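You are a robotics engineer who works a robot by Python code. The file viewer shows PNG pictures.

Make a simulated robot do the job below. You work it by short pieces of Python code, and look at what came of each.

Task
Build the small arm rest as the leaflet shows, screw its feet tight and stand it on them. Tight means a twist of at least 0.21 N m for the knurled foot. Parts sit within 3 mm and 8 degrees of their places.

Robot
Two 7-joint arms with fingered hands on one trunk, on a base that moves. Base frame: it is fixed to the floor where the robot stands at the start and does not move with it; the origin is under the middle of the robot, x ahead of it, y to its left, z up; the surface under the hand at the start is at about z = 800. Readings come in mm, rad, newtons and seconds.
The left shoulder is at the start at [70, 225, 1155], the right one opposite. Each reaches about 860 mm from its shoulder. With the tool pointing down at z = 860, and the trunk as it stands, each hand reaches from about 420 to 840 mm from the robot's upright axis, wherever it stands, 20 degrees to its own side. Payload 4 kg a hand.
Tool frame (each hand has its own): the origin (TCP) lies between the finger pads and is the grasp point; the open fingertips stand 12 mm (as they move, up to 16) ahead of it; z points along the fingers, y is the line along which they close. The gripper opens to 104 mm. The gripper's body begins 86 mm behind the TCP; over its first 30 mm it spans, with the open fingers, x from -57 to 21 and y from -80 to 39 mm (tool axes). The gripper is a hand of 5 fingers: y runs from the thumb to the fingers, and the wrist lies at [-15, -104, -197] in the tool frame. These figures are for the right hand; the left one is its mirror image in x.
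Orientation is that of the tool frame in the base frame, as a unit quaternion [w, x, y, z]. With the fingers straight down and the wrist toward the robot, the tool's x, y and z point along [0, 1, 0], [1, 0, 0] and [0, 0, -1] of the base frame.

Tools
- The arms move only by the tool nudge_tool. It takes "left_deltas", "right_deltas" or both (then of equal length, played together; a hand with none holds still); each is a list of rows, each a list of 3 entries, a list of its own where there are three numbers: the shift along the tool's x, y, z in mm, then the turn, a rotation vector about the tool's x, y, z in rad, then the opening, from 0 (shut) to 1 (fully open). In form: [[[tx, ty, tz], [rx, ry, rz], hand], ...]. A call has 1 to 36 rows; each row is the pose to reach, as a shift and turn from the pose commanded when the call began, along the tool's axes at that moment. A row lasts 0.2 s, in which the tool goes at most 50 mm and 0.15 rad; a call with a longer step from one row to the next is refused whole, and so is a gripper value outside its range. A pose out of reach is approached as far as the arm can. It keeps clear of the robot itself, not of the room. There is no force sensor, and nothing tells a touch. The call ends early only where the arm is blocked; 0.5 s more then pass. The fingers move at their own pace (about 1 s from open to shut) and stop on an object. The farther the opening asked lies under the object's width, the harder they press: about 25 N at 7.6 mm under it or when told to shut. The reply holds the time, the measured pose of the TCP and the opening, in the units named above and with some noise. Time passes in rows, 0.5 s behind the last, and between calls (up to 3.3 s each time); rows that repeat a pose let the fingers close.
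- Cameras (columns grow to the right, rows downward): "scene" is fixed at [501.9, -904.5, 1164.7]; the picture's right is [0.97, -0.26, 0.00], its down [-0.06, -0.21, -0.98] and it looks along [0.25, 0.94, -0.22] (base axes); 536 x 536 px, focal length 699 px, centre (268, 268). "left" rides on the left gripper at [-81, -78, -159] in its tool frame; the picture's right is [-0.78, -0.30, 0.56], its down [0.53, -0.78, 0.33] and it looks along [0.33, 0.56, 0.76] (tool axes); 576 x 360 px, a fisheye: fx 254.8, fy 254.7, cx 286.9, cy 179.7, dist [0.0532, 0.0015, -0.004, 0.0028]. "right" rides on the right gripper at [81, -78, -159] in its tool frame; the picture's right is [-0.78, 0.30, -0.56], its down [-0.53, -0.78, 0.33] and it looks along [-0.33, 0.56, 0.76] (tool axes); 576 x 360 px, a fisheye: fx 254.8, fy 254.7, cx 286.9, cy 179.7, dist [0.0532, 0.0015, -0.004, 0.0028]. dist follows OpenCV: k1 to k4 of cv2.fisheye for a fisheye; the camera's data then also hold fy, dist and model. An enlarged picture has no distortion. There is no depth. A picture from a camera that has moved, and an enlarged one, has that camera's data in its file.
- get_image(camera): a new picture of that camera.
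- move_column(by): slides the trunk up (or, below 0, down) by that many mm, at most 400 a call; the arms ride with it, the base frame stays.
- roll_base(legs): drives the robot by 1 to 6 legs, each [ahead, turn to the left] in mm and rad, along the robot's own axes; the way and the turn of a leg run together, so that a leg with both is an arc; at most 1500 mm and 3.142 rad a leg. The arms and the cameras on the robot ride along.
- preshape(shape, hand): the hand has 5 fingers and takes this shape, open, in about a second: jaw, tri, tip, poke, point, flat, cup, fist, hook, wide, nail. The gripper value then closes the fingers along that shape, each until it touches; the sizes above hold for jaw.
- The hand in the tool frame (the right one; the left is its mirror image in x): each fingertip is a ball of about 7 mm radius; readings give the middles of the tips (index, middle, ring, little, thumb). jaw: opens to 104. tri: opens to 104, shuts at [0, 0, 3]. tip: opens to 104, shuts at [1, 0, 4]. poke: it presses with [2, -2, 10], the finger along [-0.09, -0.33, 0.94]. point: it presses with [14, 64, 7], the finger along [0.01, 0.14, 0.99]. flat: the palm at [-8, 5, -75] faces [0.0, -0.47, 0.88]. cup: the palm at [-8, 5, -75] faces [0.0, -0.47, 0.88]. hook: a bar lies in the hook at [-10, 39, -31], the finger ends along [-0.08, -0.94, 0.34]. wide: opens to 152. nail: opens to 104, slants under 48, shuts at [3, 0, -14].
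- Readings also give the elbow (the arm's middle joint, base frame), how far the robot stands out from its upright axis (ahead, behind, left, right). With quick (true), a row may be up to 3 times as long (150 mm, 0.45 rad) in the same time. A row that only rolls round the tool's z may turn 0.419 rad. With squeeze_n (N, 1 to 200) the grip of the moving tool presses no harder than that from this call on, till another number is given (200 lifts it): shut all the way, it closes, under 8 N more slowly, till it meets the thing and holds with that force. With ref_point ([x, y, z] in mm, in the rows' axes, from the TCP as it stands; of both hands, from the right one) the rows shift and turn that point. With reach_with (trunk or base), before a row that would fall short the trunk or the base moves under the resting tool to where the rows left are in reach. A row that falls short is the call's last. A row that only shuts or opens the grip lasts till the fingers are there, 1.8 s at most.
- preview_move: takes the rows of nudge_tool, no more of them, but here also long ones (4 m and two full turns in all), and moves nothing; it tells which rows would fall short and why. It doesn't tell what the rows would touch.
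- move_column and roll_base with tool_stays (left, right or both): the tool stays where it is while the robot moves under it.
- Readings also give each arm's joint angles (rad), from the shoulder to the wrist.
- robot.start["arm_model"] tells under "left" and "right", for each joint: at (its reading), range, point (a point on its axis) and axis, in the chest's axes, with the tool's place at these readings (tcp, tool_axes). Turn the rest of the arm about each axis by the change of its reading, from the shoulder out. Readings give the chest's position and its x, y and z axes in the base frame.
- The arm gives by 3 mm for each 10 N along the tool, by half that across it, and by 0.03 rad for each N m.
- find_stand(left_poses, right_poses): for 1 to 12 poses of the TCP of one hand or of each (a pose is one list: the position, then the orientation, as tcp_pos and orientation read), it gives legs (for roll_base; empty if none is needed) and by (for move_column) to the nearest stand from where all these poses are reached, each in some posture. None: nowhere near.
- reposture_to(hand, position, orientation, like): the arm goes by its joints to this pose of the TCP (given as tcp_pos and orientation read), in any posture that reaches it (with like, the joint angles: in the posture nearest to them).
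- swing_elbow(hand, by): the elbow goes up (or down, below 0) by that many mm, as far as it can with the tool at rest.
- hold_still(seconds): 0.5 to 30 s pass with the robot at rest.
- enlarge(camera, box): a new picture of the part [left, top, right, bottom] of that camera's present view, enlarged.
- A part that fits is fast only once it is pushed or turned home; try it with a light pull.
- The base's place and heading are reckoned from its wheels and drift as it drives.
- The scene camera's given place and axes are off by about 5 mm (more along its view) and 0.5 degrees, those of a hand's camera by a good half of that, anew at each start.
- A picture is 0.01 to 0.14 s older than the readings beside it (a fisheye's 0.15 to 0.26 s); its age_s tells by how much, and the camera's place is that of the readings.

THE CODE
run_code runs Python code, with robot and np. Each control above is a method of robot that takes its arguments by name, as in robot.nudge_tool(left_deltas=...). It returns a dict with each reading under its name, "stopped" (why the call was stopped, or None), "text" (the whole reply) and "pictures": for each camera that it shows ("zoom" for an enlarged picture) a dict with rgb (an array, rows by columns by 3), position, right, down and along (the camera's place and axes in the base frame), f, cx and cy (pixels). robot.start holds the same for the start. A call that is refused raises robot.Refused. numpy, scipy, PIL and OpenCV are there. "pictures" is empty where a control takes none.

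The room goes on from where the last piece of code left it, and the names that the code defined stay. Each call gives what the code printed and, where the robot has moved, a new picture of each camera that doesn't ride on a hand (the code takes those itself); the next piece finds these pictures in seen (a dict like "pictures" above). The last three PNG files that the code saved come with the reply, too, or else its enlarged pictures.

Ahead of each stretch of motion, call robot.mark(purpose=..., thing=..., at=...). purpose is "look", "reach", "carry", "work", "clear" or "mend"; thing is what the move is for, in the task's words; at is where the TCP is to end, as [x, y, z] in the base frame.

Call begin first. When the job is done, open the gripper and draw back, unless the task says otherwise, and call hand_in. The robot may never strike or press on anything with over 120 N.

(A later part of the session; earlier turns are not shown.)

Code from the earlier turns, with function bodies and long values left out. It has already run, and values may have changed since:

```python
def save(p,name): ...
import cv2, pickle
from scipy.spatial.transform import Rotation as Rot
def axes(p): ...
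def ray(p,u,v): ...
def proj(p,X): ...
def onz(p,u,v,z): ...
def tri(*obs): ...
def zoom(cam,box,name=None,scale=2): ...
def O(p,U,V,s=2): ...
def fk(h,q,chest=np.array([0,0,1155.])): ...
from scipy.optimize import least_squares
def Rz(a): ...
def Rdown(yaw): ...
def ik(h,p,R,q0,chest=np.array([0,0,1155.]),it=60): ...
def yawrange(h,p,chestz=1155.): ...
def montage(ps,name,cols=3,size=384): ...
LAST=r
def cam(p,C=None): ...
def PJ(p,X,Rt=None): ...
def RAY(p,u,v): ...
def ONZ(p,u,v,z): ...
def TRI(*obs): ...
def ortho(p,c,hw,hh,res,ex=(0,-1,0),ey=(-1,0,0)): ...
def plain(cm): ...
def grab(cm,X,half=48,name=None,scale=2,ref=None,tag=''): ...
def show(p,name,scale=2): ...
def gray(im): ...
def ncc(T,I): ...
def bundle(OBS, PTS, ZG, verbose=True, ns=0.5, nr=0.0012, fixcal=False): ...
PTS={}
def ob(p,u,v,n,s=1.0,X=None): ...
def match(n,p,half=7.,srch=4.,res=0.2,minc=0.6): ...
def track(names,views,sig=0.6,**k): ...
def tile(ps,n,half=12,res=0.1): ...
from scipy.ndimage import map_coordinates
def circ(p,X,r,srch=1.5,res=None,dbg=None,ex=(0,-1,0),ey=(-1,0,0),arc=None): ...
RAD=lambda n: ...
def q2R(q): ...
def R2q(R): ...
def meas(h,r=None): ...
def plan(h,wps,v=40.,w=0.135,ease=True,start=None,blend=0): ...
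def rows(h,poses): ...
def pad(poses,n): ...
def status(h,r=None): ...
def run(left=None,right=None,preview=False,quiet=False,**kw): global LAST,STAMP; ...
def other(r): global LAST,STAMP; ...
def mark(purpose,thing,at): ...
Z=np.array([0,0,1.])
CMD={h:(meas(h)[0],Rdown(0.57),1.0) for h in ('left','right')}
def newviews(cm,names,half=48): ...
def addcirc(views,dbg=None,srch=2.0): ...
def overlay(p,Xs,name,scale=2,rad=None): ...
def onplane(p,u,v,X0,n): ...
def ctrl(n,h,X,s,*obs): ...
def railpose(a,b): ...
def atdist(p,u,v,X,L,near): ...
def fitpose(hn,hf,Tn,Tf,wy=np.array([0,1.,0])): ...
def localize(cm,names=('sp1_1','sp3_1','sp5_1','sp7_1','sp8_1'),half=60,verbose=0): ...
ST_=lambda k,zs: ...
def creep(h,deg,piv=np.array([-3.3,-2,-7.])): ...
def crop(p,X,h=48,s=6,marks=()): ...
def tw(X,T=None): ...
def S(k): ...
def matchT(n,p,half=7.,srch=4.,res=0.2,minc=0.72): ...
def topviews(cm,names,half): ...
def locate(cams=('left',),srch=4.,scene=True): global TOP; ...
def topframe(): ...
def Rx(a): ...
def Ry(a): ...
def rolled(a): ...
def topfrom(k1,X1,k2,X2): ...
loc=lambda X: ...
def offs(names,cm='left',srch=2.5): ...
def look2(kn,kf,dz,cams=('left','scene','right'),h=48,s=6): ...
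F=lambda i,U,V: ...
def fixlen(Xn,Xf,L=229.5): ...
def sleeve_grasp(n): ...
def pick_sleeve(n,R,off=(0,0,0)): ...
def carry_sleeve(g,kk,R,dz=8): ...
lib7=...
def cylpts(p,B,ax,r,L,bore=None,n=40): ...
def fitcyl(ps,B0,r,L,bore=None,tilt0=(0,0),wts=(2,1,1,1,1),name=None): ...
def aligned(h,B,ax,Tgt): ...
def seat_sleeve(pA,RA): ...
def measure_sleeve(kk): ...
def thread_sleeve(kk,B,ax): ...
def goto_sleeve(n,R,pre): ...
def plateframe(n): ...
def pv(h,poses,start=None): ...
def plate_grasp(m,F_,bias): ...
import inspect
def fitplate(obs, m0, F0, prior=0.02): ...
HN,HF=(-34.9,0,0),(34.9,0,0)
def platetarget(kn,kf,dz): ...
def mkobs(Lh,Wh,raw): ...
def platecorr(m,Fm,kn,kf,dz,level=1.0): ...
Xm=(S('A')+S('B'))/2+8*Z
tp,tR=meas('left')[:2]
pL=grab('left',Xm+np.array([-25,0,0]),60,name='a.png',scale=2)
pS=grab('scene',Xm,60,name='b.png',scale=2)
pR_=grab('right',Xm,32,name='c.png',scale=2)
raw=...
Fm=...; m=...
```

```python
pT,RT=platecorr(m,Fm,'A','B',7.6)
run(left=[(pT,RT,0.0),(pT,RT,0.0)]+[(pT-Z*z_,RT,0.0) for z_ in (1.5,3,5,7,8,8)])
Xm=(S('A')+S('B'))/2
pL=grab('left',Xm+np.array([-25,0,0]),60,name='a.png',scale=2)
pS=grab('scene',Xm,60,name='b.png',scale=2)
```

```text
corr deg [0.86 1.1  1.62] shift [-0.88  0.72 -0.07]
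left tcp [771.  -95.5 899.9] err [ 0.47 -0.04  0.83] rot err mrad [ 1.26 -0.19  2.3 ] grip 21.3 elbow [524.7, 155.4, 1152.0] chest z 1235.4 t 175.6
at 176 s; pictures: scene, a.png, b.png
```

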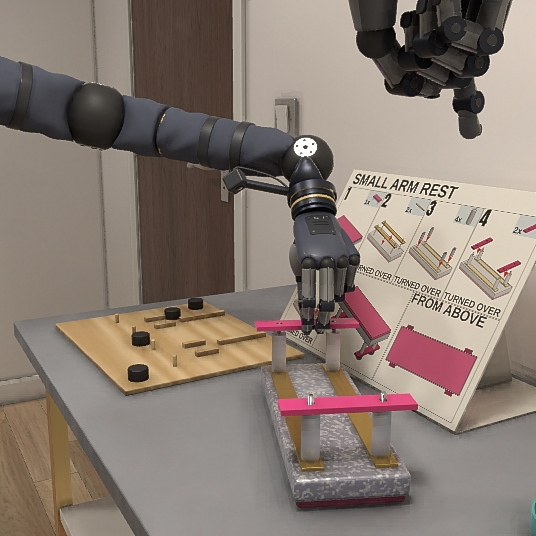

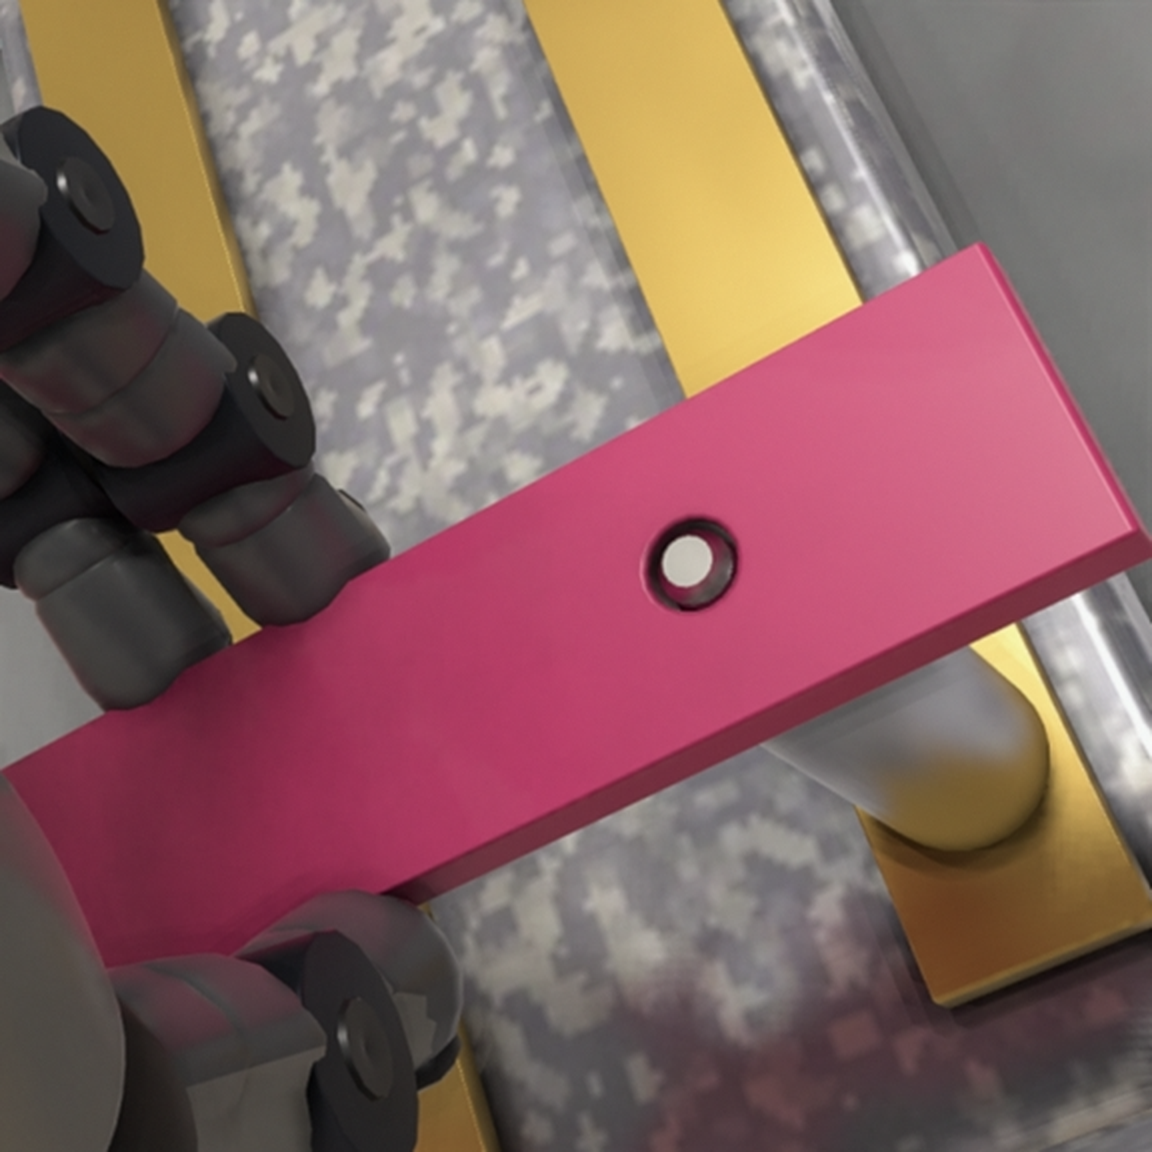

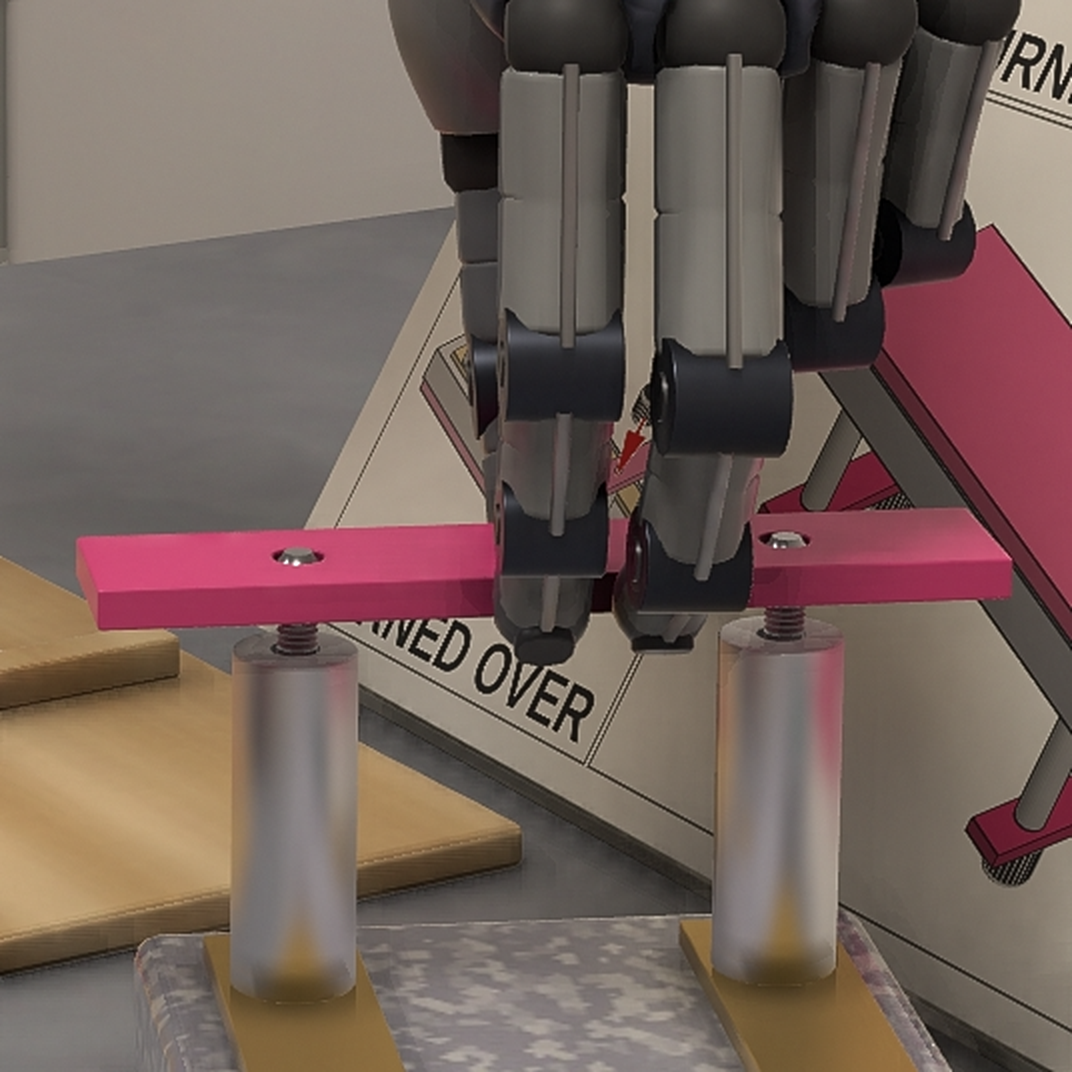

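```python
pc,Rc,g=CMD['left']
P_=[(pc-Z*z_,Rc,0.0) for z_ in (2,4.5,6.5,8.0)]
run(left=P_+[P_[-1]])
pS=grab('scene',Xm,60,name='b.png',scale=2)
print({k:np.round(v,1) for k,v in PTS.items() if not k.startswith('sp') and len(k)<=4 and k[0] in 'fs'})
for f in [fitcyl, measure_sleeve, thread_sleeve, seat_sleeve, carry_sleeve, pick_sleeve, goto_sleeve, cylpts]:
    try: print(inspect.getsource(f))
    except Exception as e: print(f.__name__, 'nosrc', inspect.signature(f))
print(lib7 if isinstance(lib7,str) else type(lib7))
```

```text
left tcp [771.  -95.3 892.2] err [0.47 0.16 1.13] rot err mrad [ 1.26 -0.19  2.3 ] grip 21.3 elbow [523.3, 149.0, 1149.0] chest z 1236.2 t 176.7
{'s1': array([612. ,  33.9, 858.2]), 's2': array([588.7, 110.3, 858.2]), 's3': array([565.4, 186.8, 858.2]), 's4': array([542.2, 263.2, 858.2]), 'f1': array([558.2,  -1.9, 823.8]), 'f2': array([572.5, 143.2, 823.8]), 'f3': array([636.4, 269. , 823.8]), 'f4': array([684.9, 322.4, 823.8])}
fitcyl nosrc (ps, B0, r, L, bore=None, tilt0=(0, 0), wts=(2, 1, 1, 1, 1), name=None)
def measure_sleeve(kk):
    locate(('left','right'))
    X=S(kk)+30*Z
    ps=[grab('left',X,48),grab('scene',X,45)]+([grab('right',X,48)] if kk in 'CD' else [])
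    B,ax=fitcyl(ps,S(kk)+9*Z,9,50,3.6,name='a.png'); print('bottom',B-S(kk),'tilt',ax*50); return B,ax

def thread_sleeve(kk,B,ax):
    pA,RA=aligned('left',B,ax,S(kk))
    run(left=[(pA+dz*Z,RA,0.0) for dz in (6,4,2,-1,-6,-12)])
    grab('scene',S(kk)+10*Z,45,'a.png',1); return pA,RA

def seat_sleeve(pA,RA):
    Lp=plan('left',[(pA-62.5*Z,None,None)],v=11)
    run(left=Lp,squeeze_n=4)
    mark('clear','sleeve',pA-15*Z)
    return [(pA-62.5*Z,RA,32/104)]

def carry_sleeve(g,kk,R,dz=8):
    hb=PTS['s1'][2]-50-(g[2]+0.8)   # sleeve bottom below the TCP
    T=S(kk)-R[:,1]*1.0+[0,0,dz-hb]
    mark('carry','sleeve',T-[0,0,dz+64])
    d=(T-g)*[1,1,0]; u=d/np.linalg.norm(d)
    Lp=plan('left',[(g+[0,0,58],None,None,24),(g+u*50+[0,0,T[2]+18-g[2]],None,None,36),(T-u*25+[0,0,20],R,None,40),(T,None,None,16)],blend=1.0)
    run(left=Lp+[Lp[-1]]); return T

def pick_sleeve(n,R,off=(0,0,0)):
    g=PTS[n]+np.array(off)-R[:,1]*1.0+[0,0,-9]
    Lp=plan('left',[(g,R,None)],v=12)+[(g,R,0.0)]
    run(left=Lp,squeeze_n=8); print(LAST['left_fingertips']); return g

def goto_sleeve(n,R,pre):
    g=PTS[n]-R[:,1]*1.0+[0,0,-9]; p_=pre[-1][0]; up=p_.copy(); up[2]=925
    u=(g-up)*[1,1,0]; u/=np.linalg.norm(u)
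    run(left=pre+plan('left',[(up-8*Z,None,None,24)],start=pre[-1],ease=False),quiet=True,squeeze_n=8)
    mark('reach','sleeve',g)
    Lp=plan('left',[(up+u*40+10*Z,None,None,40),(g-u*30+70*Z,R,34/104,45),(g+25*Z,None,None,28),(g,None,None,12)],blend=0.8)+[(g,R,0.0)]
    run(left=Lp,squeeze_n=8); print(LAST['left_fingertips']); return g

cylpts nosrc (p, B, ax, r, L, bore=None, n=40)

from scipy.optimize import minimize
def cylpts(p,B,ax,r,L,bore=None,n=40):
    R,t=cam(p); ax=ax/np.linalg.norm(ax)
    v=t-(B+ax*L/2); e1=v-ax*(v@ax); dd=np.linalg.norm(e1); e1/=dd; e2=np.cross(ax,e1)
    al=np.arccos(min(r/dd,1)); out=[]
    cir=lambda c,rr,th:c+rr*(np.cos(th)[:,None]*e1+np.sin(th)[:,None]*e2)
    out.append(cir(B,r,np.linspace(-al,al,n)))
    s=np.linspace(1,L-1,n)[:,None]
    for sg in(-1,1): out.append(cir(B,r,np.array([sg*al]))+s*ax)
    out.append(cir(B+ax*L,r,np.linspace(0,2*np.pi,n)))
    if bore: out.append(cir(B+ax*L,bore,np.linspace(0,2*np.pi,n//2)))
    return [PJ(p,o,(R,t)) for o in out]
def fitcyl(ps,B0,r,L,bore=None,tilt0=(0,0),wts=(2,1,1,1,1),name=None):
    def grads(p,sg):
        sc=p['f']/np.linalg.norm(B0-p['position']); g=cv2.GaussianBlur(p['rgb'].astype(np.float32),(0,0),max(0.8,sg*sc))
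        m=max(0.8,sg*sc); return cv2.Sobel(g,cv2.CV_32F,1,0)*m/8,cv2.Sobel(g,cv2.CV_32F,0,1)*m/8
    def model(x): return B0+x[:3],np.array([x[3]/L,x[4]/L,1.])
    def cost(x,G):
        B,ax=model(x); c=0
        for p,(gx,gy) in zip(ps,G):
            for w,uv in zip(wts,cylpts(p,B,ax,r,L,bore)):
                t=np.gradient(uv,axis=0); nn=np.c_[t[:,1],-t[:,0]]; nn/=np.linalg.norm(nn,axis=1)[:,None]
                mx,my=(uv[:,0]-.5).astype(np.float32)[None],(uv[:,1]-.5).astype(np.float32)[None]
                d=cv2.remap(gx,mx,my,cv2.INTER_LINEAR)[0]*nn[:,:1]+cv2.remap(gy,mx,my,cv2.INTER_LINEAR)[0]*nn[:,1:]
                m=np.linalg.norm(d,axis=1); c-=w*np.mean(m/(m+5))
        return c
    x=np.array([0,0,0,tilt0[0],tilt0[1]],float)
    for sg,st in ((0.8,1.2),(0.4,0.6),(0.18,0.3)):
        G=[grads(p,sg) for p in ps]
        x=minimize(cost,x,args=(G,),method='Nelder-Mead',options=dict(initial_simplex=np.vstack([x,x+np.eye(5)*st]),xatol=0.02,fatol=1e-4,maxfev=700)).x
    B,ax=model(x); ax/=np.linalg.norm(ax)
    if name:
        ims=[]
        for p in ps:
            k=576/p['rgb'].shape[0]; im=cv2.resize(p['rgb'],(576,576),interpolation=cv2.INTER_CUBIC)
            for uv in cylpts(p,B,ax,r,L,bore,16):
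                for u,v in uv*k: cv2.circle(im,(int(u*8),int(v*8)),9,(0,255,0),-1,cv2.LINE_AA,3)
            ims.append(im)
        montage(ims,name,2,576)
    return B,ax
at 177 s; pictures: scene, b.png
```

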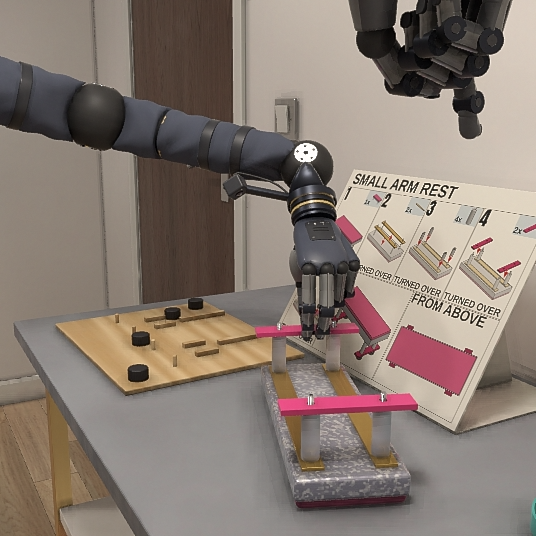

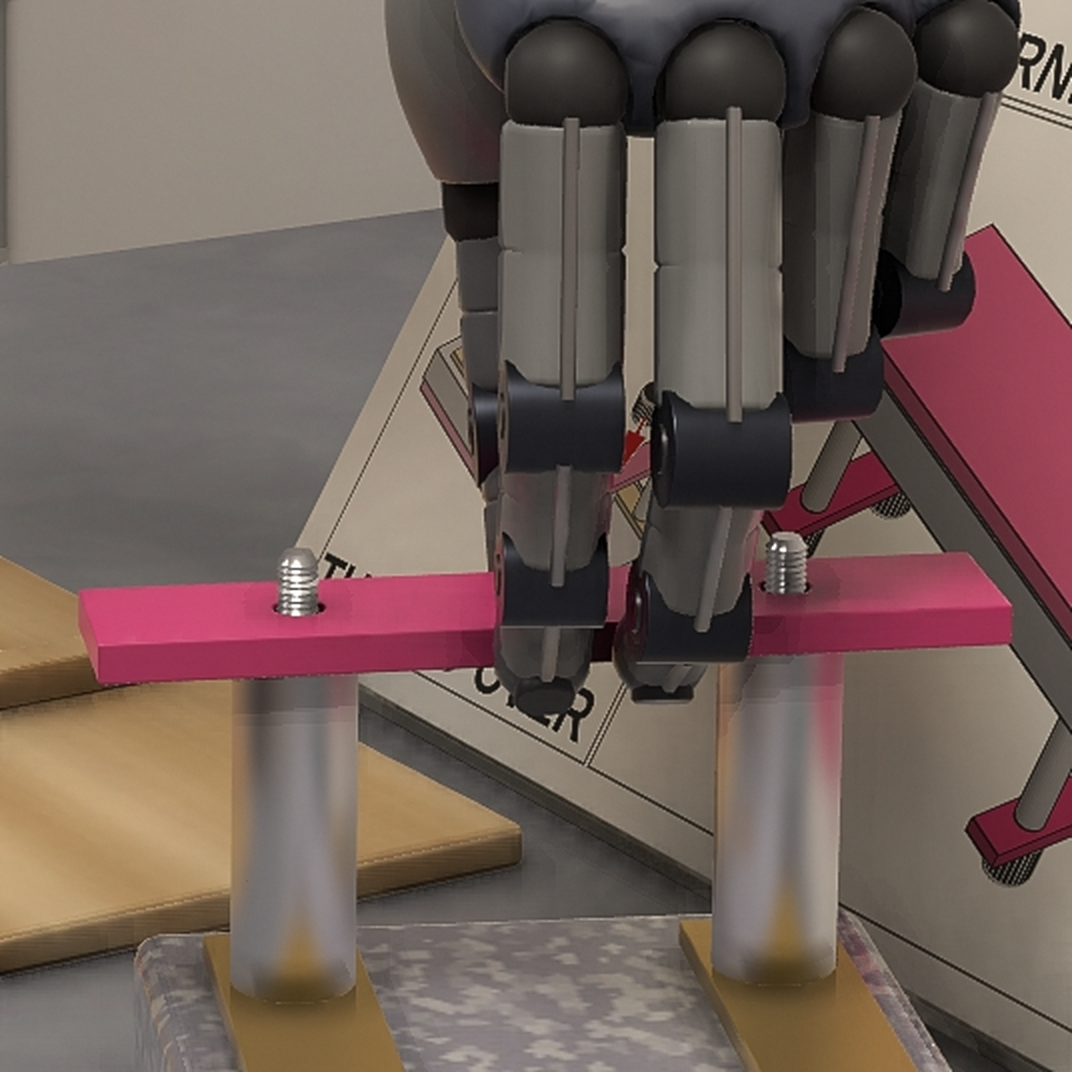

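```python
pc,Rc,g=CMD['left']
g38=38/104
mark('clear','pink cross plate',pc+Z*30)
run(left=[(pc,Rc,g38)]+plan('left',[(pc+Z*28,Rc,g38)],v=20,ease=False,start=(pc,Rc,g38)),quiet=True)
RF=Rdown(5)
def footgrasp(n,R): return PTS[n]+np.array([0.6,0.2,0])+[0,0,-5.0+3.6-1.6]+R[:,1]*0.0
gf=footgrasp('f1',RF); print(gf)
mark('reach','knurled foot',gf)
P_=plan('left',[(np.array([720,-60,940.]),Rdown(-75),g38),(gf+np.array([15,-5,70.]),RF,g38),(gf+Z*22,RF,g38,20)],v=45,blend=1.0)
P_.append(P_[-1]); print(len(P_))
run(left=P_)
pL=grab('left',PTS['f1']-8*Z,40); pS=grab('scene',PTS['f1']-8*Z,30)
for r_,L_ in [(13.5,15.5),(13,15.5),(14,15.5),(13.5,14)]:
    B,ax=fitcyl([pL,pS],PTS['f1']-L_*Z,r_,L_,None,name='a.png' if (r_,L_)==(13.5,15.5) else None); print(r_,L_,B,ax)
```

```text
[558.78  -1.65 820.78]
18
left tcp [557.7  -2.8 844.4] err [-1.08 -1.15  1.62] rot err mrad [ 2.58  5.77 -3.8 ] grip 38.3 elbow [423.8, 300.8, 1127.4] chest z 1234.3 t 182.4
13.5 15.5 [557.69  -2.   808.4 ] [ 0.01 -0.02  1.  ]
13 15.5 [557.54  -2.54 808.67] [-0.   -0.03  1.  ]
14 15.5 [558.06  -1.11 807.93] [0.01 0.01 1.  ]
13.5 14 [558.67  -1.48 807.97] [-0.01  0.01  1.  ]
at 182 s; pictures: scene, a.png
```

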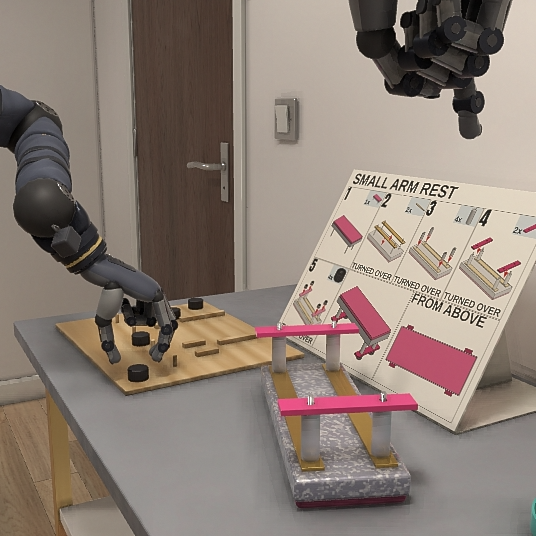

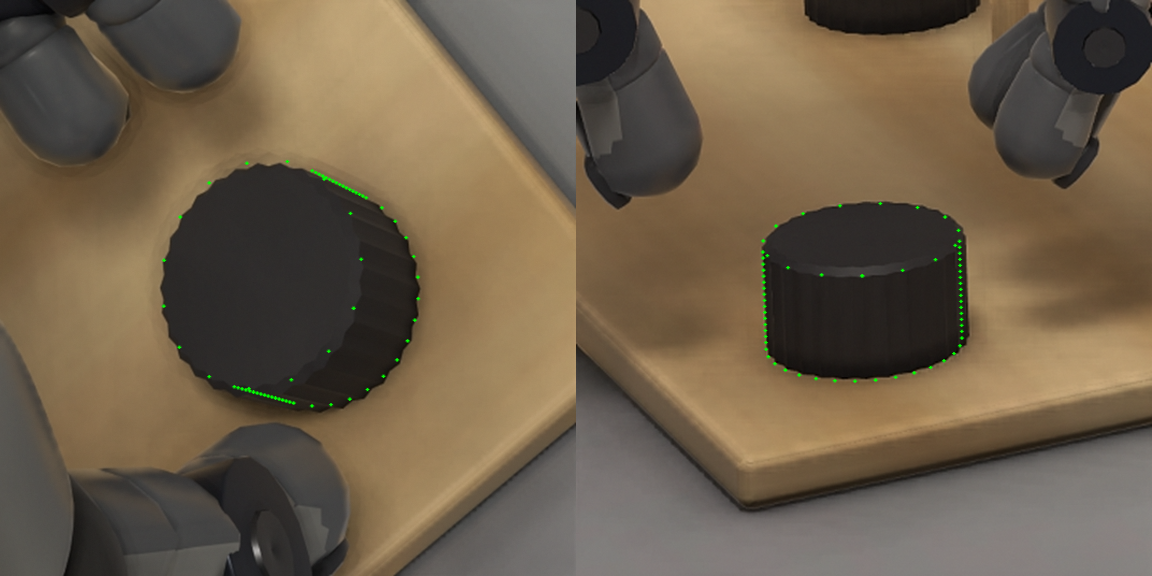

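```python
gf=np.array([559.0,-0.8,820.6])
P_=plan('left',[(gf,RF,35/104)],v=10,ease=False)
run(left=P_+[(gf,RF,0.0)],squeeze_n=10)
print(LAST['left_fingertips'])
mark('carry','knurled foot',S('A')+Z*16)
P_=plan('left',[(gf+Z*18,RF,0.0,9),(gf+Z*80+np.array([10,-4,0]),RF,0.0,30)],ease=False)
run(left=P_+[P_[-1]]*2)
tp,tR=meas('left')[:2]
FR,FL=13.8,15.3
X=tp-Z*6
pL=grab('left',X,40); pS=grab('scene',X,30)
B,ax=fitcyl([pL,pS],tp-Z*13.5,FR,FL,None,name='a.png'); print(tR.T@(B-tp),tR.T@ax,LAST['left_fingertips'])
```

```text
left tcp [558.3  -1.7 821.9] err [-0.7 -0.9  1.3] rot err mrad [ 2.58  5.77 -3.8 ] grip 21.7 elbow [418.3, 296.0, 1119.7] chest z 1234.3 t 184.7
[[-8.7, 16.0, 4.3], [8.4, 17.8, 4.2], [25.0, -6.6, -59.4], [35.9, -6.8, -66.3], [-0.1, -18.1, 2.8]]
left tcp [568.1  -5.1 901.4] err [-0.9 -0.3  0.8] rot err mrad [ 2.58  5.77 -3.8 ] grip 20.5 elbow [432.1, 306.1, 1155.1] chest z 1236.7 t 186.2
[ 0.98 -0.1  11.91] [-0.03 -0.01 -1.  ] [[-8.7, 16.0, 4.3], [8.4, 17.8, 4.2], [25.0, -5.3, -65.5], [37.3, -6.5, -70.0], [-0.6, -17.6, 3.7]]
at 186 s; pictures: scene, a.png
```

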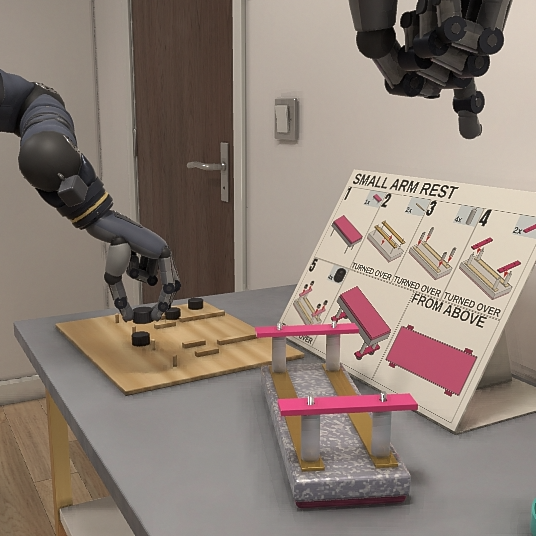

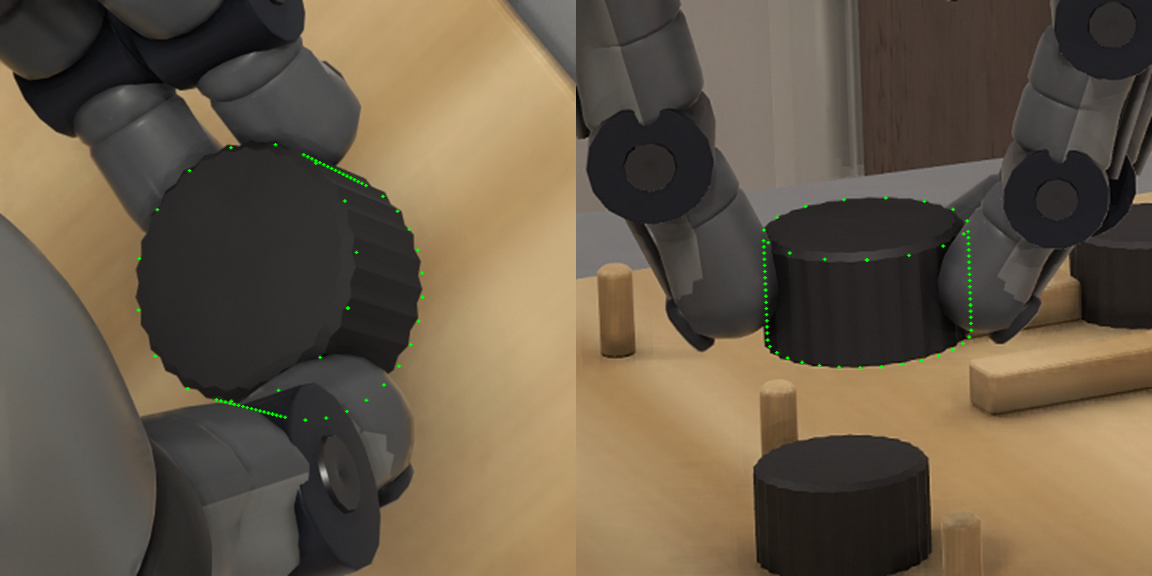

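```python
Bh,axh=tR.T@(B-tp),tR.T@ax
def sweep_preview(h,X,y0,y1,step=20):
    pc,Rc,_=CMD[h]
    P_=plan(h,[(np.array(X)+Z*30,Rdown(y0),0.0)],v=48,w=0.145,ease=False)
    # long rows allowed in preview
    P_=[P_[len(P_)//3],P_[2*len(P_)//3],P_[-1],(np.array(X),Rdown(y0),0.0)]
    n=int(np.ceil(abs(y1-y0)/step)); ys=np.linspace(y0,y1,n+1)[1:]
    P_+=[(np.array(X),Rdown(y),0.0) for y in ys]
    r=robot.preview_move(**{h+'_deltas':rows(h,P_)}); print(h,np.round(X),y0,y1,'rows 5.. =',np.round(ys),'\n  ',r['text'].split('\n')[0][:400])
sweep_preview('left',S('A')+Z*8,75,-160)
sweep_preview('left',S('B')+Z*8,85,-120)
sweep_preview('left',S('C')+Z*8,30,-130)
sweep_preview('left',S('D')+Z*8,10,-100)
print(LAST['text'])
```

```text
left [730. -90. 908.] 75 -160 rows 5.. = [  55.   36.   16.   -3.  -23.  -42.  -62.  -82. -101. -121. -140. -160.] 
   left hand would fall short: row 16 (row 16: the arm is stretched; short by 1.0 mm and 0.052 rad; the last pose is in reach with the trunk moved by -50.0 mm; with reach_with the robot looks for a place from which the rows are in reach)
left [ 799. -100.  908.] 85 -120 rows 5.. = [  66.   48.   29.   10.   -8.  -27.  -45.  -64.  -83. -101. -120.] 
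   left hand would fall short: row 15 (row 15: the arm is stretched; short by 2.0 mm and 0.227 rad; no clear posture reaches the last pose from here; it does with the base 100.0 mm ahead and 0.0 to the left; it does with the tool turned by [0.14, -0.506, 0.0] rad about the base axes; with reach_with the robot looks for a place from which the rows are in reach)
left [ 699. -317.  908.] 30 -130 rows 5.. = [  10.  -10.  -30.  -50.  -70.  -90. -110. -130.] 
   left hand would fall short: row 12 (row 12: the arm is stretched; short by 0.0 mm and 0.175 rad; no clear posture reaches the last pose from here; it does with the base 100.0 mm ahead and 0.0 to the left; it does with the tool turned by [0.052, -0.524, 0.0] rad about the base axes; with reach_with the robot looks for a place from which the rows are in reach)
left [ 768. -327.  908.] 10 -100 rows 5.. = [  -8.  -27.  -45.  -63.  -82. -100.] 
   left hand would fall short: row 10 (row 10: the arm is stretched; short by 0.0 mm and 0.262 rad; no clear posture reaches the last pose from here; it does with the base 100.0 mm ahead and 0.0 to the left; it does with the tool turned by [-0.087, -0.524, 0.0] rad about the base axes; with reach_with the robot looks for a place from which the rows are in reach)
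time_s: 186.2
left_tcp_pos: [568.1, -5.1, 901.4]
left_orientation: [-0.003, 0.677, 0.736, -0.001]
left_grip_width: 20.5
left_shape: tri
left_fingertips: [[-8.7, 16.0, 4.3], [8.4, 17.8, 4.2], [25.0, -5.3, -65.5], [37.3, -6.5, -70.0], [-0.6, -17.6, 3.7]]
left_joint angles: [1.234, 0.853, -1.754, 2.328, 0.459, -1.471, 1.693]
left_elbow: [432.1, 306.1, 1155.1]
right_tcp_pos: [691.1, -518.3, 1149.6]
right_orientation: [0.002, 0.609, 0.793, 0.0]
right_grip_width: 0.0
right_shape: point
right_fingertips: [[14.3, 63.4, 0.1], [-10.3, -6.5, -57.0], [-25.0, -9.5, -63.4], [-37.3, -10.5, -67.2], [17.9, 30.1, -26.7]]
right_joint angles: [1.042, 1.134, -0.52, 1.81, 1.302, -1.534, 0.227]
right_elbow: [362.3, -675.4, 1173.1]
left joints allow a turn about the tool's z of: [1.222, -1.396]
trunk travel left (down, up): [-730.0, 210.0]
robot x, y, heading: [146.7, -157.1, 0.01]
stands out: [605.0, 270.0, 529.0, 597.0]
chest position: [149.1, -158.4, 1236.7]
chest axes: [[1.0, 0.0092, -0.0001], [-0.0092, 1.0, 0.0002], [0.0001, -0.0002, 1.0]]
at 186 s; pictures: scene
```

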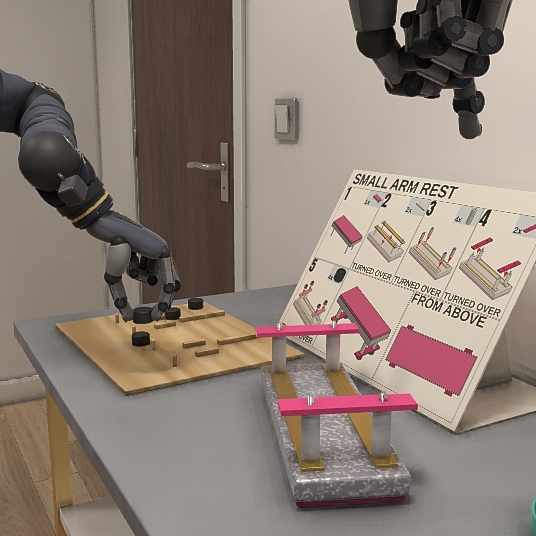

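```python
def footpose(X,yaw,Bh,axh):
    R0=Rdown(yaw); a=R0@axh; rv=np.cross(a,Z); Rr=Rot.from_rotvec(rv).as_matrix(); R=Rr@R0
    return X-R@Bh,R
pT,RT=footpose(S('A')+4.5*Z,66,Bh,axh)
P_=plan('left',[(np.array([660,-55,945.]),Rdown(40),0.0),(pT+np.array([-3,1,14.]),RT,0.0),(pT,RT,0.0,8)],v=40,blend=1.0)
run(left=P_+[P_[-1]]*2)
def measure_foot(kk,dz,cams=('left','scene','right'),loc=('left','right'),name='a.png'):
    locate(loc)
    X=S(kk)+(dz+7)*Z
    ps=[grab(c_,X,{'left':40,'scene':30,'right':16}[c_] if not (c_=='right' and np.linalg.norm(CMD['right'][0]-X)<100) else 40) for c_ in cams]
    B,ax=fitcyl(ps,S(kk)+dz*Z,FR,FL,None,name=name); print('bottom',B-S(kk),'tilt deg',np.degrees(ax[:2])); return B,ax
B,ax=measure_foot('A',6)
```

```text
left tcp [729.9 -90.2 919.1] err [-1.05 -0.06  2.2 ] rot err mrad [-3.29  1.24  1.67] grip 20.5 elbow [540.8, 100.0, 1177.0] chest z 1232.7 t 189.1
top [28.25  1.34 40.44] n {'scene': 16, 'left': 12, 'right': 63} rms 0.22 cam [-0.53 -0.13 -0.45 -0.61  0.8   0.63  0.01 -0.13  0.14 -0.02 -0.22  0.8 ]
bottom [-1.02  0.9   5.24] tilt deg [-1.88 -1.85]
at 189 s; pictures: scene, a.png
```

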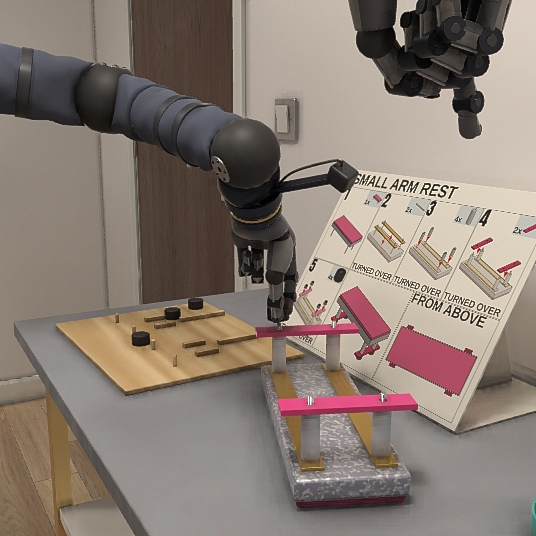

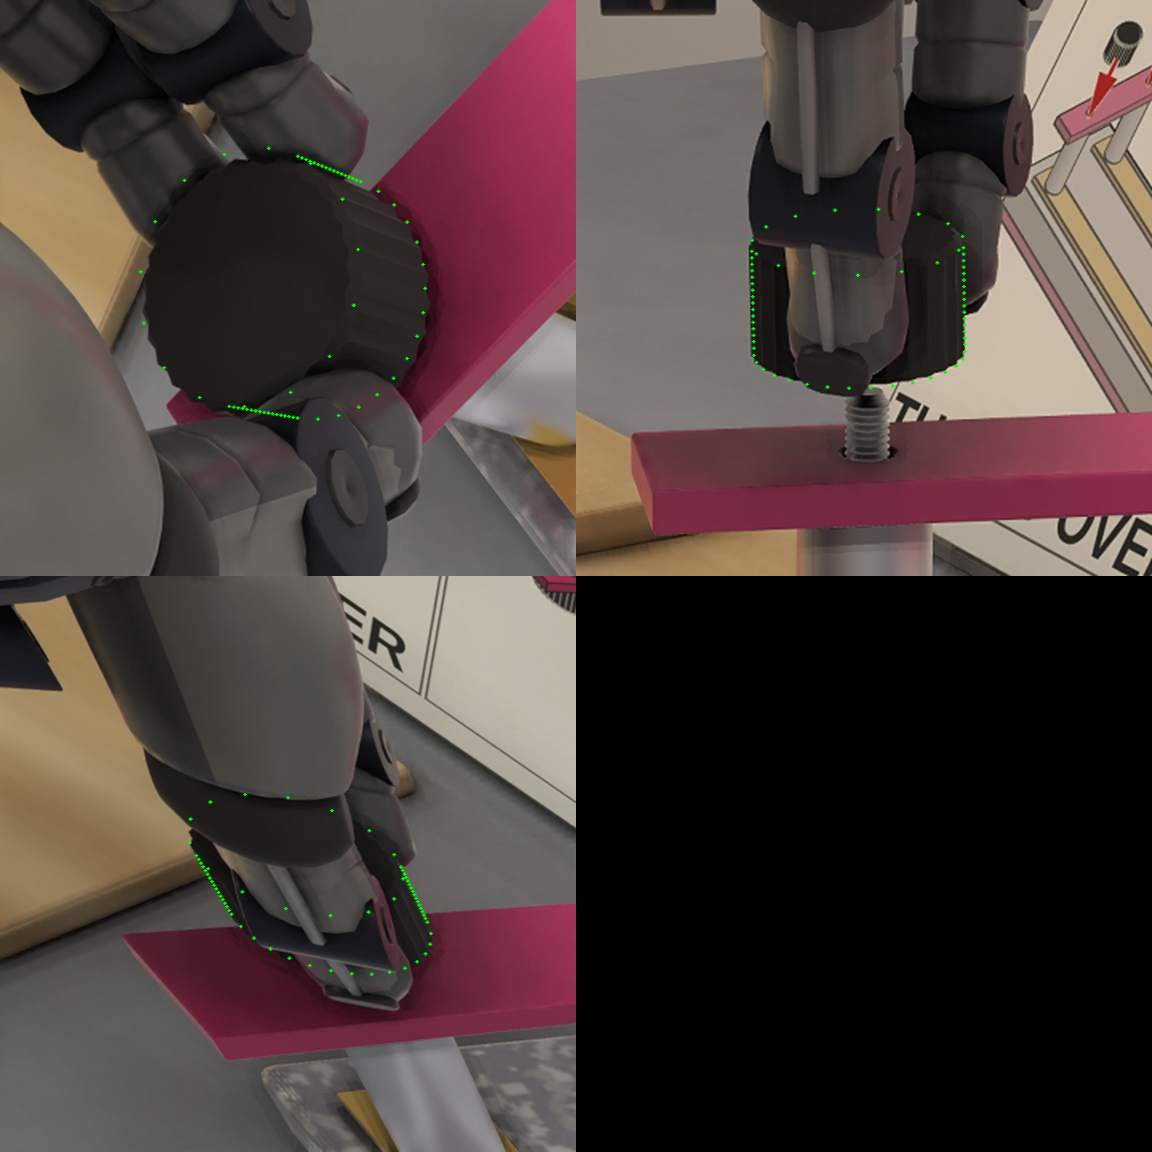

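```python
def footsil(p,B,ax,r,L,n=140):
    ax=ax/np.linalg.norm(ax); e1=np.cross(ax,[0,1,0.]); e1/=np.linalg.norm(e1); e2=np.cross(ax,e1)
    th=np.linspace(0,2*np.pi,90,endpoint=False); c=np.cos(th)[:,None]*e1+np.sin(th)[:,None]*e2
    X=np.vstack([B+r*c,B+ax*(L-0.7)+r*c,B+ax*L+(r-0.7)*c]); uv=PJ(p,X).astype(np.float32)
    h=cv2.convexHull(uv)[:,0]; h=np.vstack([h,h[:1]]); s=np.r_[0,np.cumsum(np.linalg.norm(np.diff(h,axis=0),axis=1))]
    t=np.linspace(0,s[-1],n,endpoint=False); P=np.c_[np.interp(t,s,h[:,0]),np.interp(t,s,h[:,1])]
    tg=np.roll(P,-1,0)-np.roll(P,1,0); nn=np.c_[tg[:,1],-tg[:,0]]; nn/=np.linalg.norm(nn,axis=1)[:,None]
    if ((P-P.mean(0))*nn).sum()<0: nn=-nn
    return P,nn
def fitfoot(ps,B0,ax0=Z,tiltw=0.6,name='a.png',rng=(1.6,0.9,0.7),r=None,L=None,free_rl=False,dark=62):
    r=r or FR; L=L or FL
    Gs=[cv2.GaussianBlur(p['rgb'].astype(np.float32).max(2),(0,0),1.0) for p in ps]
    x=np.zeros(7); ax0=ax0/ax0[2]
    mod=lambda x:(B0+x[:3],ax0+np.array([x[3],x[4],0])/15,r+x[5],L+x[6])
    for w in rng:
        E=[]
        for p,g in zip(ps,Gs):
            P,nn=footsil(p,*mod(x)); sc=p['f']/np.linalg.norm(B0-p['position']); t=np.arange(-(w+0.9)*sc,(w+0.9)*sc,0.5)
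            Q=P[:,None]+t[None,:,None]*nn[:,None]; I=map_coordinates(g,[Q[...,1]-.5,Q[...,0]-.5],order=1,mode='nearest')
            k=max(2,int(0.45*sc/0.5)); pts=[]
            for i in range(len(P)):
                d=np.zeros(len(t)); d[2:-2]=I[i,4:]-I[i,:-4]; d[np.abs(t)>w*sc]=0; j=int(np.argmax(d))
                ins=I[i,max(0,j-2*k):max(1,j-k)].mean(); out=I[i,min(len(t)-1,j+k):j+2*k+1].mean()
                if ins<dark and out>ins+22 and d[j]>8: pts.append(Q[i,j])
            E.append((np.array(pts).reshape(-1,2),sc))
        def res(x):
            o=[]
            for p,(e,sc) in zip(ps,E):
                if len(e)==0: continue
                P,nn=footsil(p,*mod(x),n=400); j=np.argmin(((e[:,None]-P[None])**2).sum(2),1); o+=list(((e-P[j])*nn[j]).sum(1)/sc)
            return np.r_[o,x[:3]*0.1,x[3:5]*tiltw,x[5:]*(0.1 if free_rl else 100)]
        s=least_squares(res,x,loss='soft_l1',f_scale=0.15,diff_step=None,x_scale=1.0,jac=lambda x:np.array([(res(x+0.03*np.eye(7)[i])-res(x-0.03*np.eye(7)[i]))/0.06 for i in range(7)]).T,max_nfev=15); x=s.x
    B,ax,r_,L_=mod(x); ax=ax/np.linalg.norm(ax)
    if name:
        ims=[]
        for p,(e,sc) in zip(ps,E):
            k=576/p['rgb'].shape[0]; im=cv2.resize(p['rgb'],(576,576),interpolation=cv2.INTER_CUBIC); im=(255*(im/255.)**0.7).astype(np.uint8)
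            for u,v in footsil(p,B,ax,r_,L_,50)[0]*k: cv2.circle(im,(int(u*8),int(v*8)),9,(0,255,0),-1,cv2.LINE_AA,3)
            for u,v in e*k: cv2.circle(im,(int(u*8),int(v*8)),7,(255,255,0),-1,cv2.LINE_AA,3)
            ims.append(im)
        montage(ims,name,2,576)
    print('n',[len(e) for e,_ in E],'med res',np.round(np.median(np.abs(s.fun[:-7])),2),'r,L',np.round([r_,L_],2))
    return B,ax
tp,tR=meas('left')[:2]
print('pred',tp+tR@Bh-S('A'))
X=S('A')+13*Z
ps=[grab('left',X,40),grab('scene',X,30),grab('right',X,16)]
B,ax=fitfoot(ps,tp+tR@Bh+np.array([-.5,-.1,-.4]),Z,free_rl=True); print(B-S('A'),np.degrees(ax[:2]))
B,ax=fitfoot(ps,tp+tR@Bh+np.array([-.5,-.1,-.4]),Z); print(B-S('A'),np.degrees(ax[:2]))
```

```text
pred [-1.06 -0.08  6.7 ]
n [69, 70, 54] med res 0.13 r,L [13.96 15.64]
[-1.26  0.21  5.66] [-1.71 -1.32]
n [66, 71, 53] med res 0.22 r,L [13.8 15.3]
[-1.28  0.41  5.96] [-2.19 -3.69]
at 189 s; pictures: a.png
```

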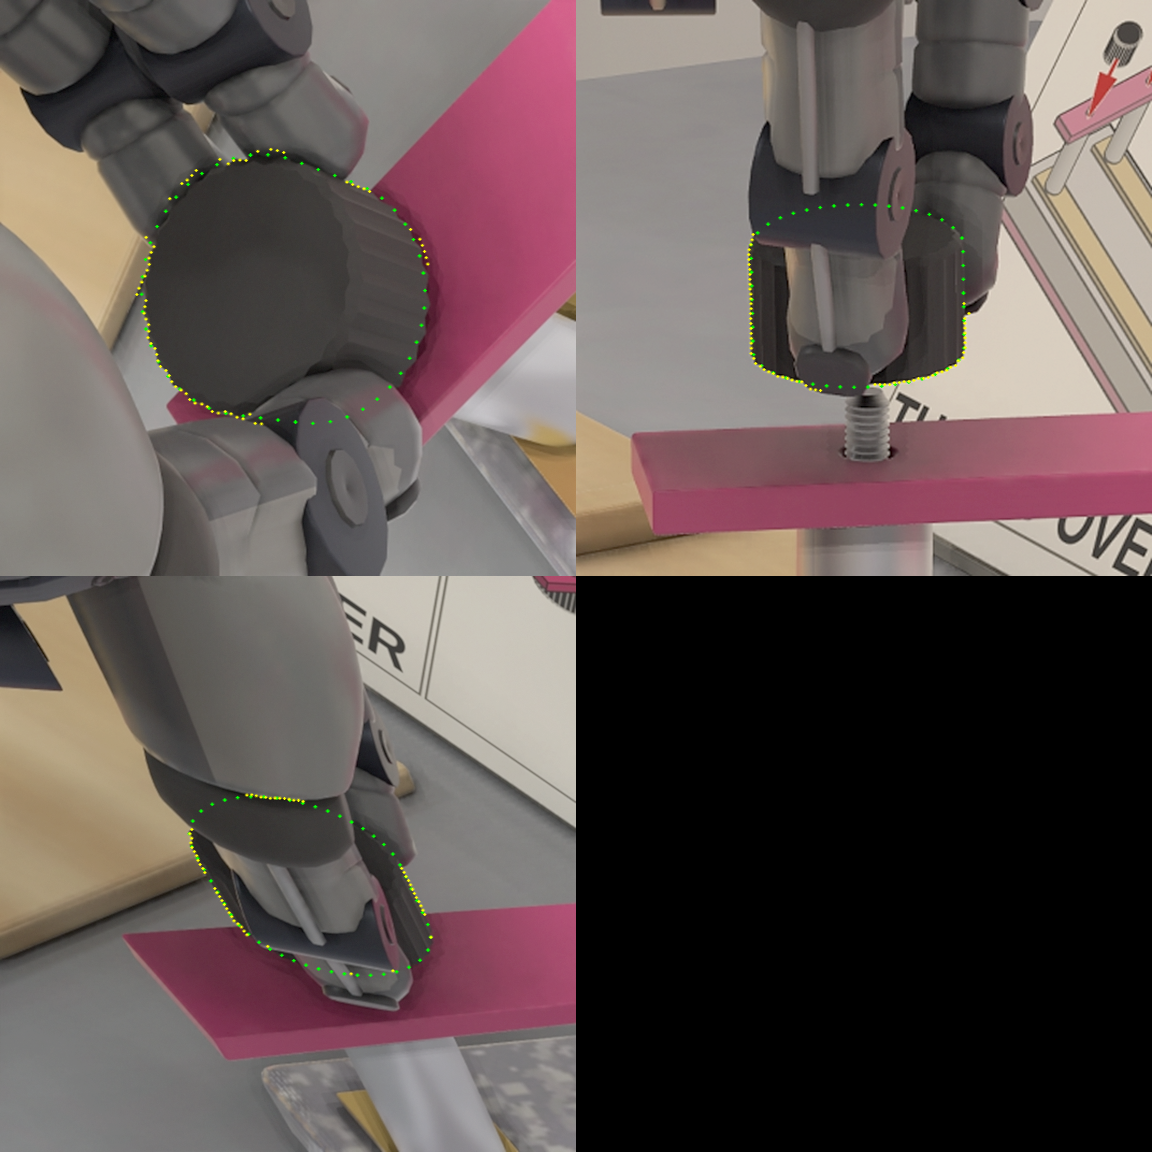

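```python
FR,FL=14.0,15.6
B,ax=fitfoot(ps,tp+tR@Bh+np.array([-.5,-.1,-.4]),Z,name=None); print(B-S('A'),np.degrees(ax[:2]),'tool',np.degrees(-tR[:2,2]))
pA,RA=aligned('left',B,ax,S('A'))
print(pA,np.degrees(RA[:2,2]))
mark('work','knurled foot',pA-Z*3)
run(left=[(pA+dz*Z,RA,0.0) for dz in (4,2,0.5,-1,-2.2,-2.2,-2.2)])
def measure_foot(kk,dz,cams=('left','scene','right'),loc=('left','right'),name='a.png',off=(0,0,0)):
    if loc: locate(loc)
    X=S(kk)+(dz+7)*Z
    ps=[grab(c_,X,30 if c_=='scene' else float(np.clip(40*190/np.linalg.norm(meas(c_)[0]+meas(c_)[1]@np.array([-81 if c_=='left' else 81,-78,-159])-X),16,40))) for c_ in cams]
    B,ax=fitfoot(ps,S(kk)+dz*Z+np.array(off),Z,name=name); print('bottom',B-S(kk),'tilt deg',np.degrees(ax[:2])); return B,ax
B,ax=measure_foot('A',-1)
```

```text
n [72, 70, 55] med res 0.18 r,L [14.  15.6]
[-1.24  0.22  5.64] [-1.76 -1.15] tool [-1.36  1.34]
[732.52 -90.14 911.2 ] [-0.33 -2.3 ]
left tcp [732.3 -90.  910.7] err [-0.22  0.14  1.7 ] rot err mrad [ 1.07  2.52 -0.85] grip 20.5 elbow [539.4, 104.6, 1171.8] chest z 1232.7 t 190.6
top [28.24  1.32 40.49] n {'scene': 16, 'left': 11, 'right': 63} rms 0.31 cam [-1.38  0.93 -0.27  1.06  1.51  0.05 -0.05 -0.17  0.19  0.05 -0.1   0.95]
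n [82, 66, 19] med res 0.16 r,L [14.  15.6]
bottom [-0.08 -0.61 -2.62] tilt deg [1.24 2.87]
at 191 s; pictures: scene, a.png
```

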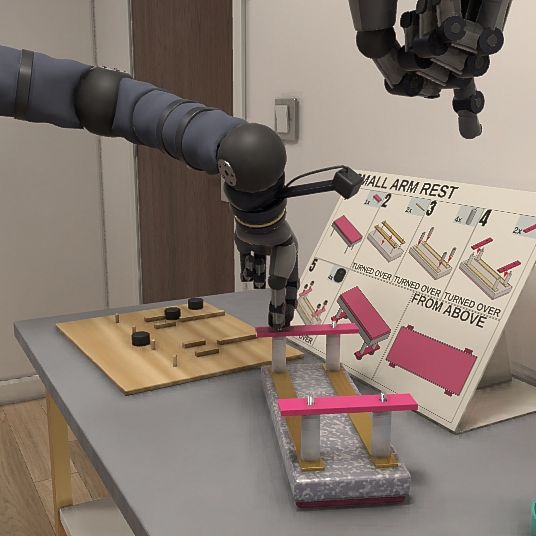

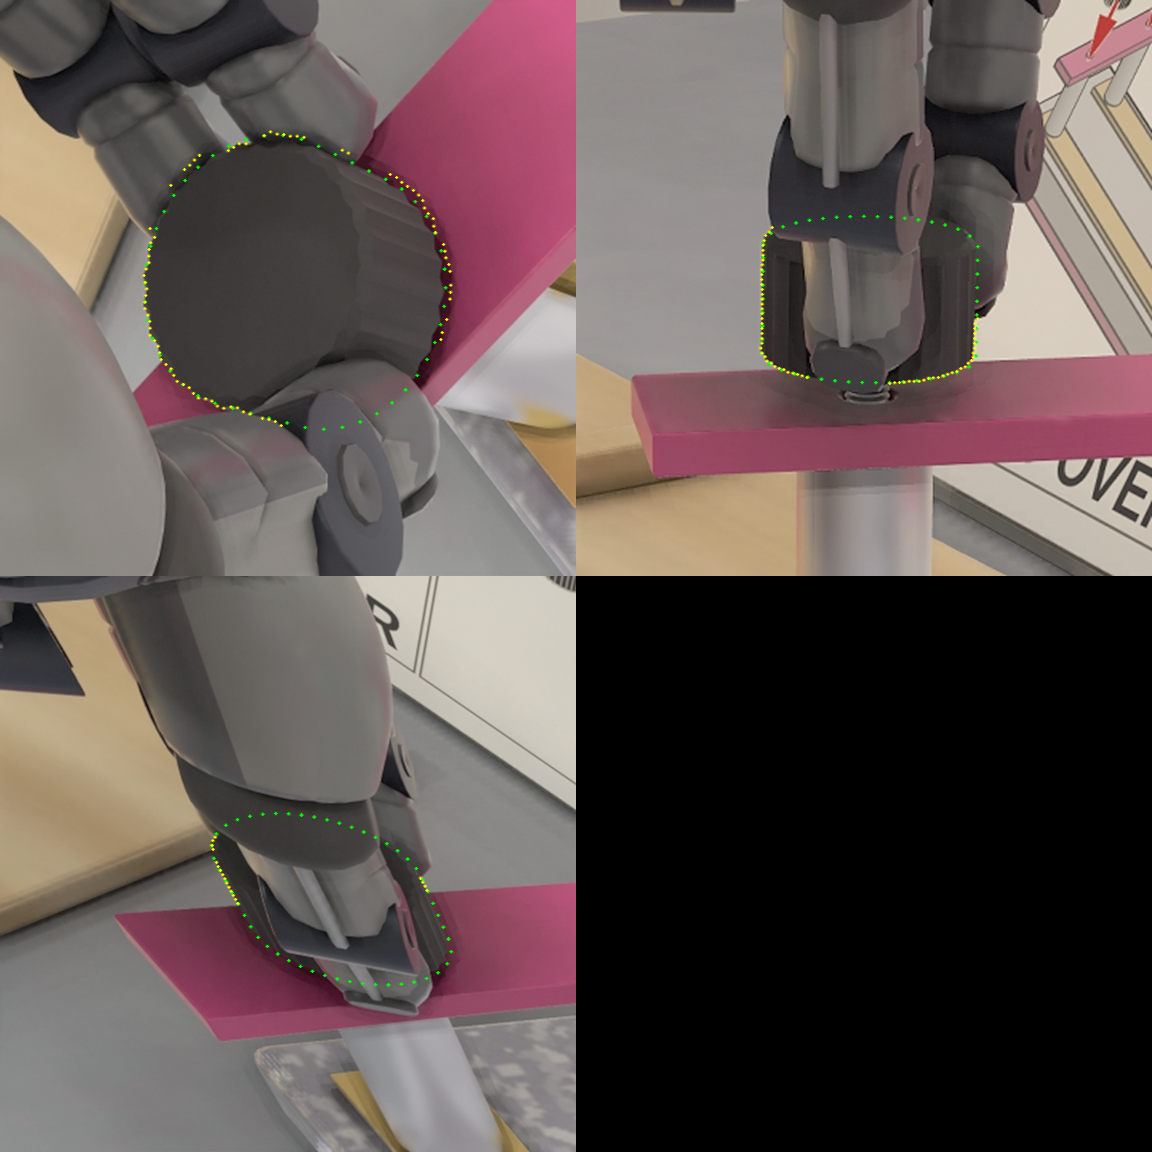

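```python
pc,Rc,g=CMD['left']
off_h=Rc.T@((pA+0*Z)-pA)  # placeholder
Bcmd=S('A')-2.2*Z                      # foot bottom in commanded space
Bh_=Rc.T@(Bcmd-pc); print('in hand (cmd)',Bh_)
R66=Rdown(66); p66=Bcmd-R66@Bh_
# first row: tool upright and 1.5 mm lower
run(left=[(p66-1.0*Z,R66,0.0),(p66-1.8*Z,R66,0.0)],quiet=False)
def turnposes(Bc,Bh,y0,y1,dz,g,step=23.5):
    n=int(np.ceil(abs(y1-y0)/step)); out=[]
    for i in range(1,n+1):
        R=Rdown(y0+(y1-y0)*i/n); out.append((Bc+dz*i/n*Z-R@Bh,R,g))
    return out
Bc=Bcmd-1.8*Z
P_=turnposes(Bc,Bh_,66,-126,-0.7,0.0,step=16)
try:
    run(left=P_+[P_[-1]]*2)
except robot.Refused as e:
    print('refused',e)
```

```text
in hand (cmd) [ 2.16 -0.46 10.73]
left tcp [732.1 -90.1 909.7] err [-0.36  0.48  2.5 ] rot err mrad [-0.42 -1.96  1.72] grip 20.5 elbow [541.4, 91.2, 1171.0] chest z 1232.7 t 191.5
left tcp [727.9 -89.5 907.4] err [-0.37 -0.28  0.9 ] rot err mrad [-2.57  5.04  1.9 ] grip 19.0 elbow [534.2, 130.2, 1166.1] chest z 1232.6 t 194.9
at 195 s; pictures: scene
```

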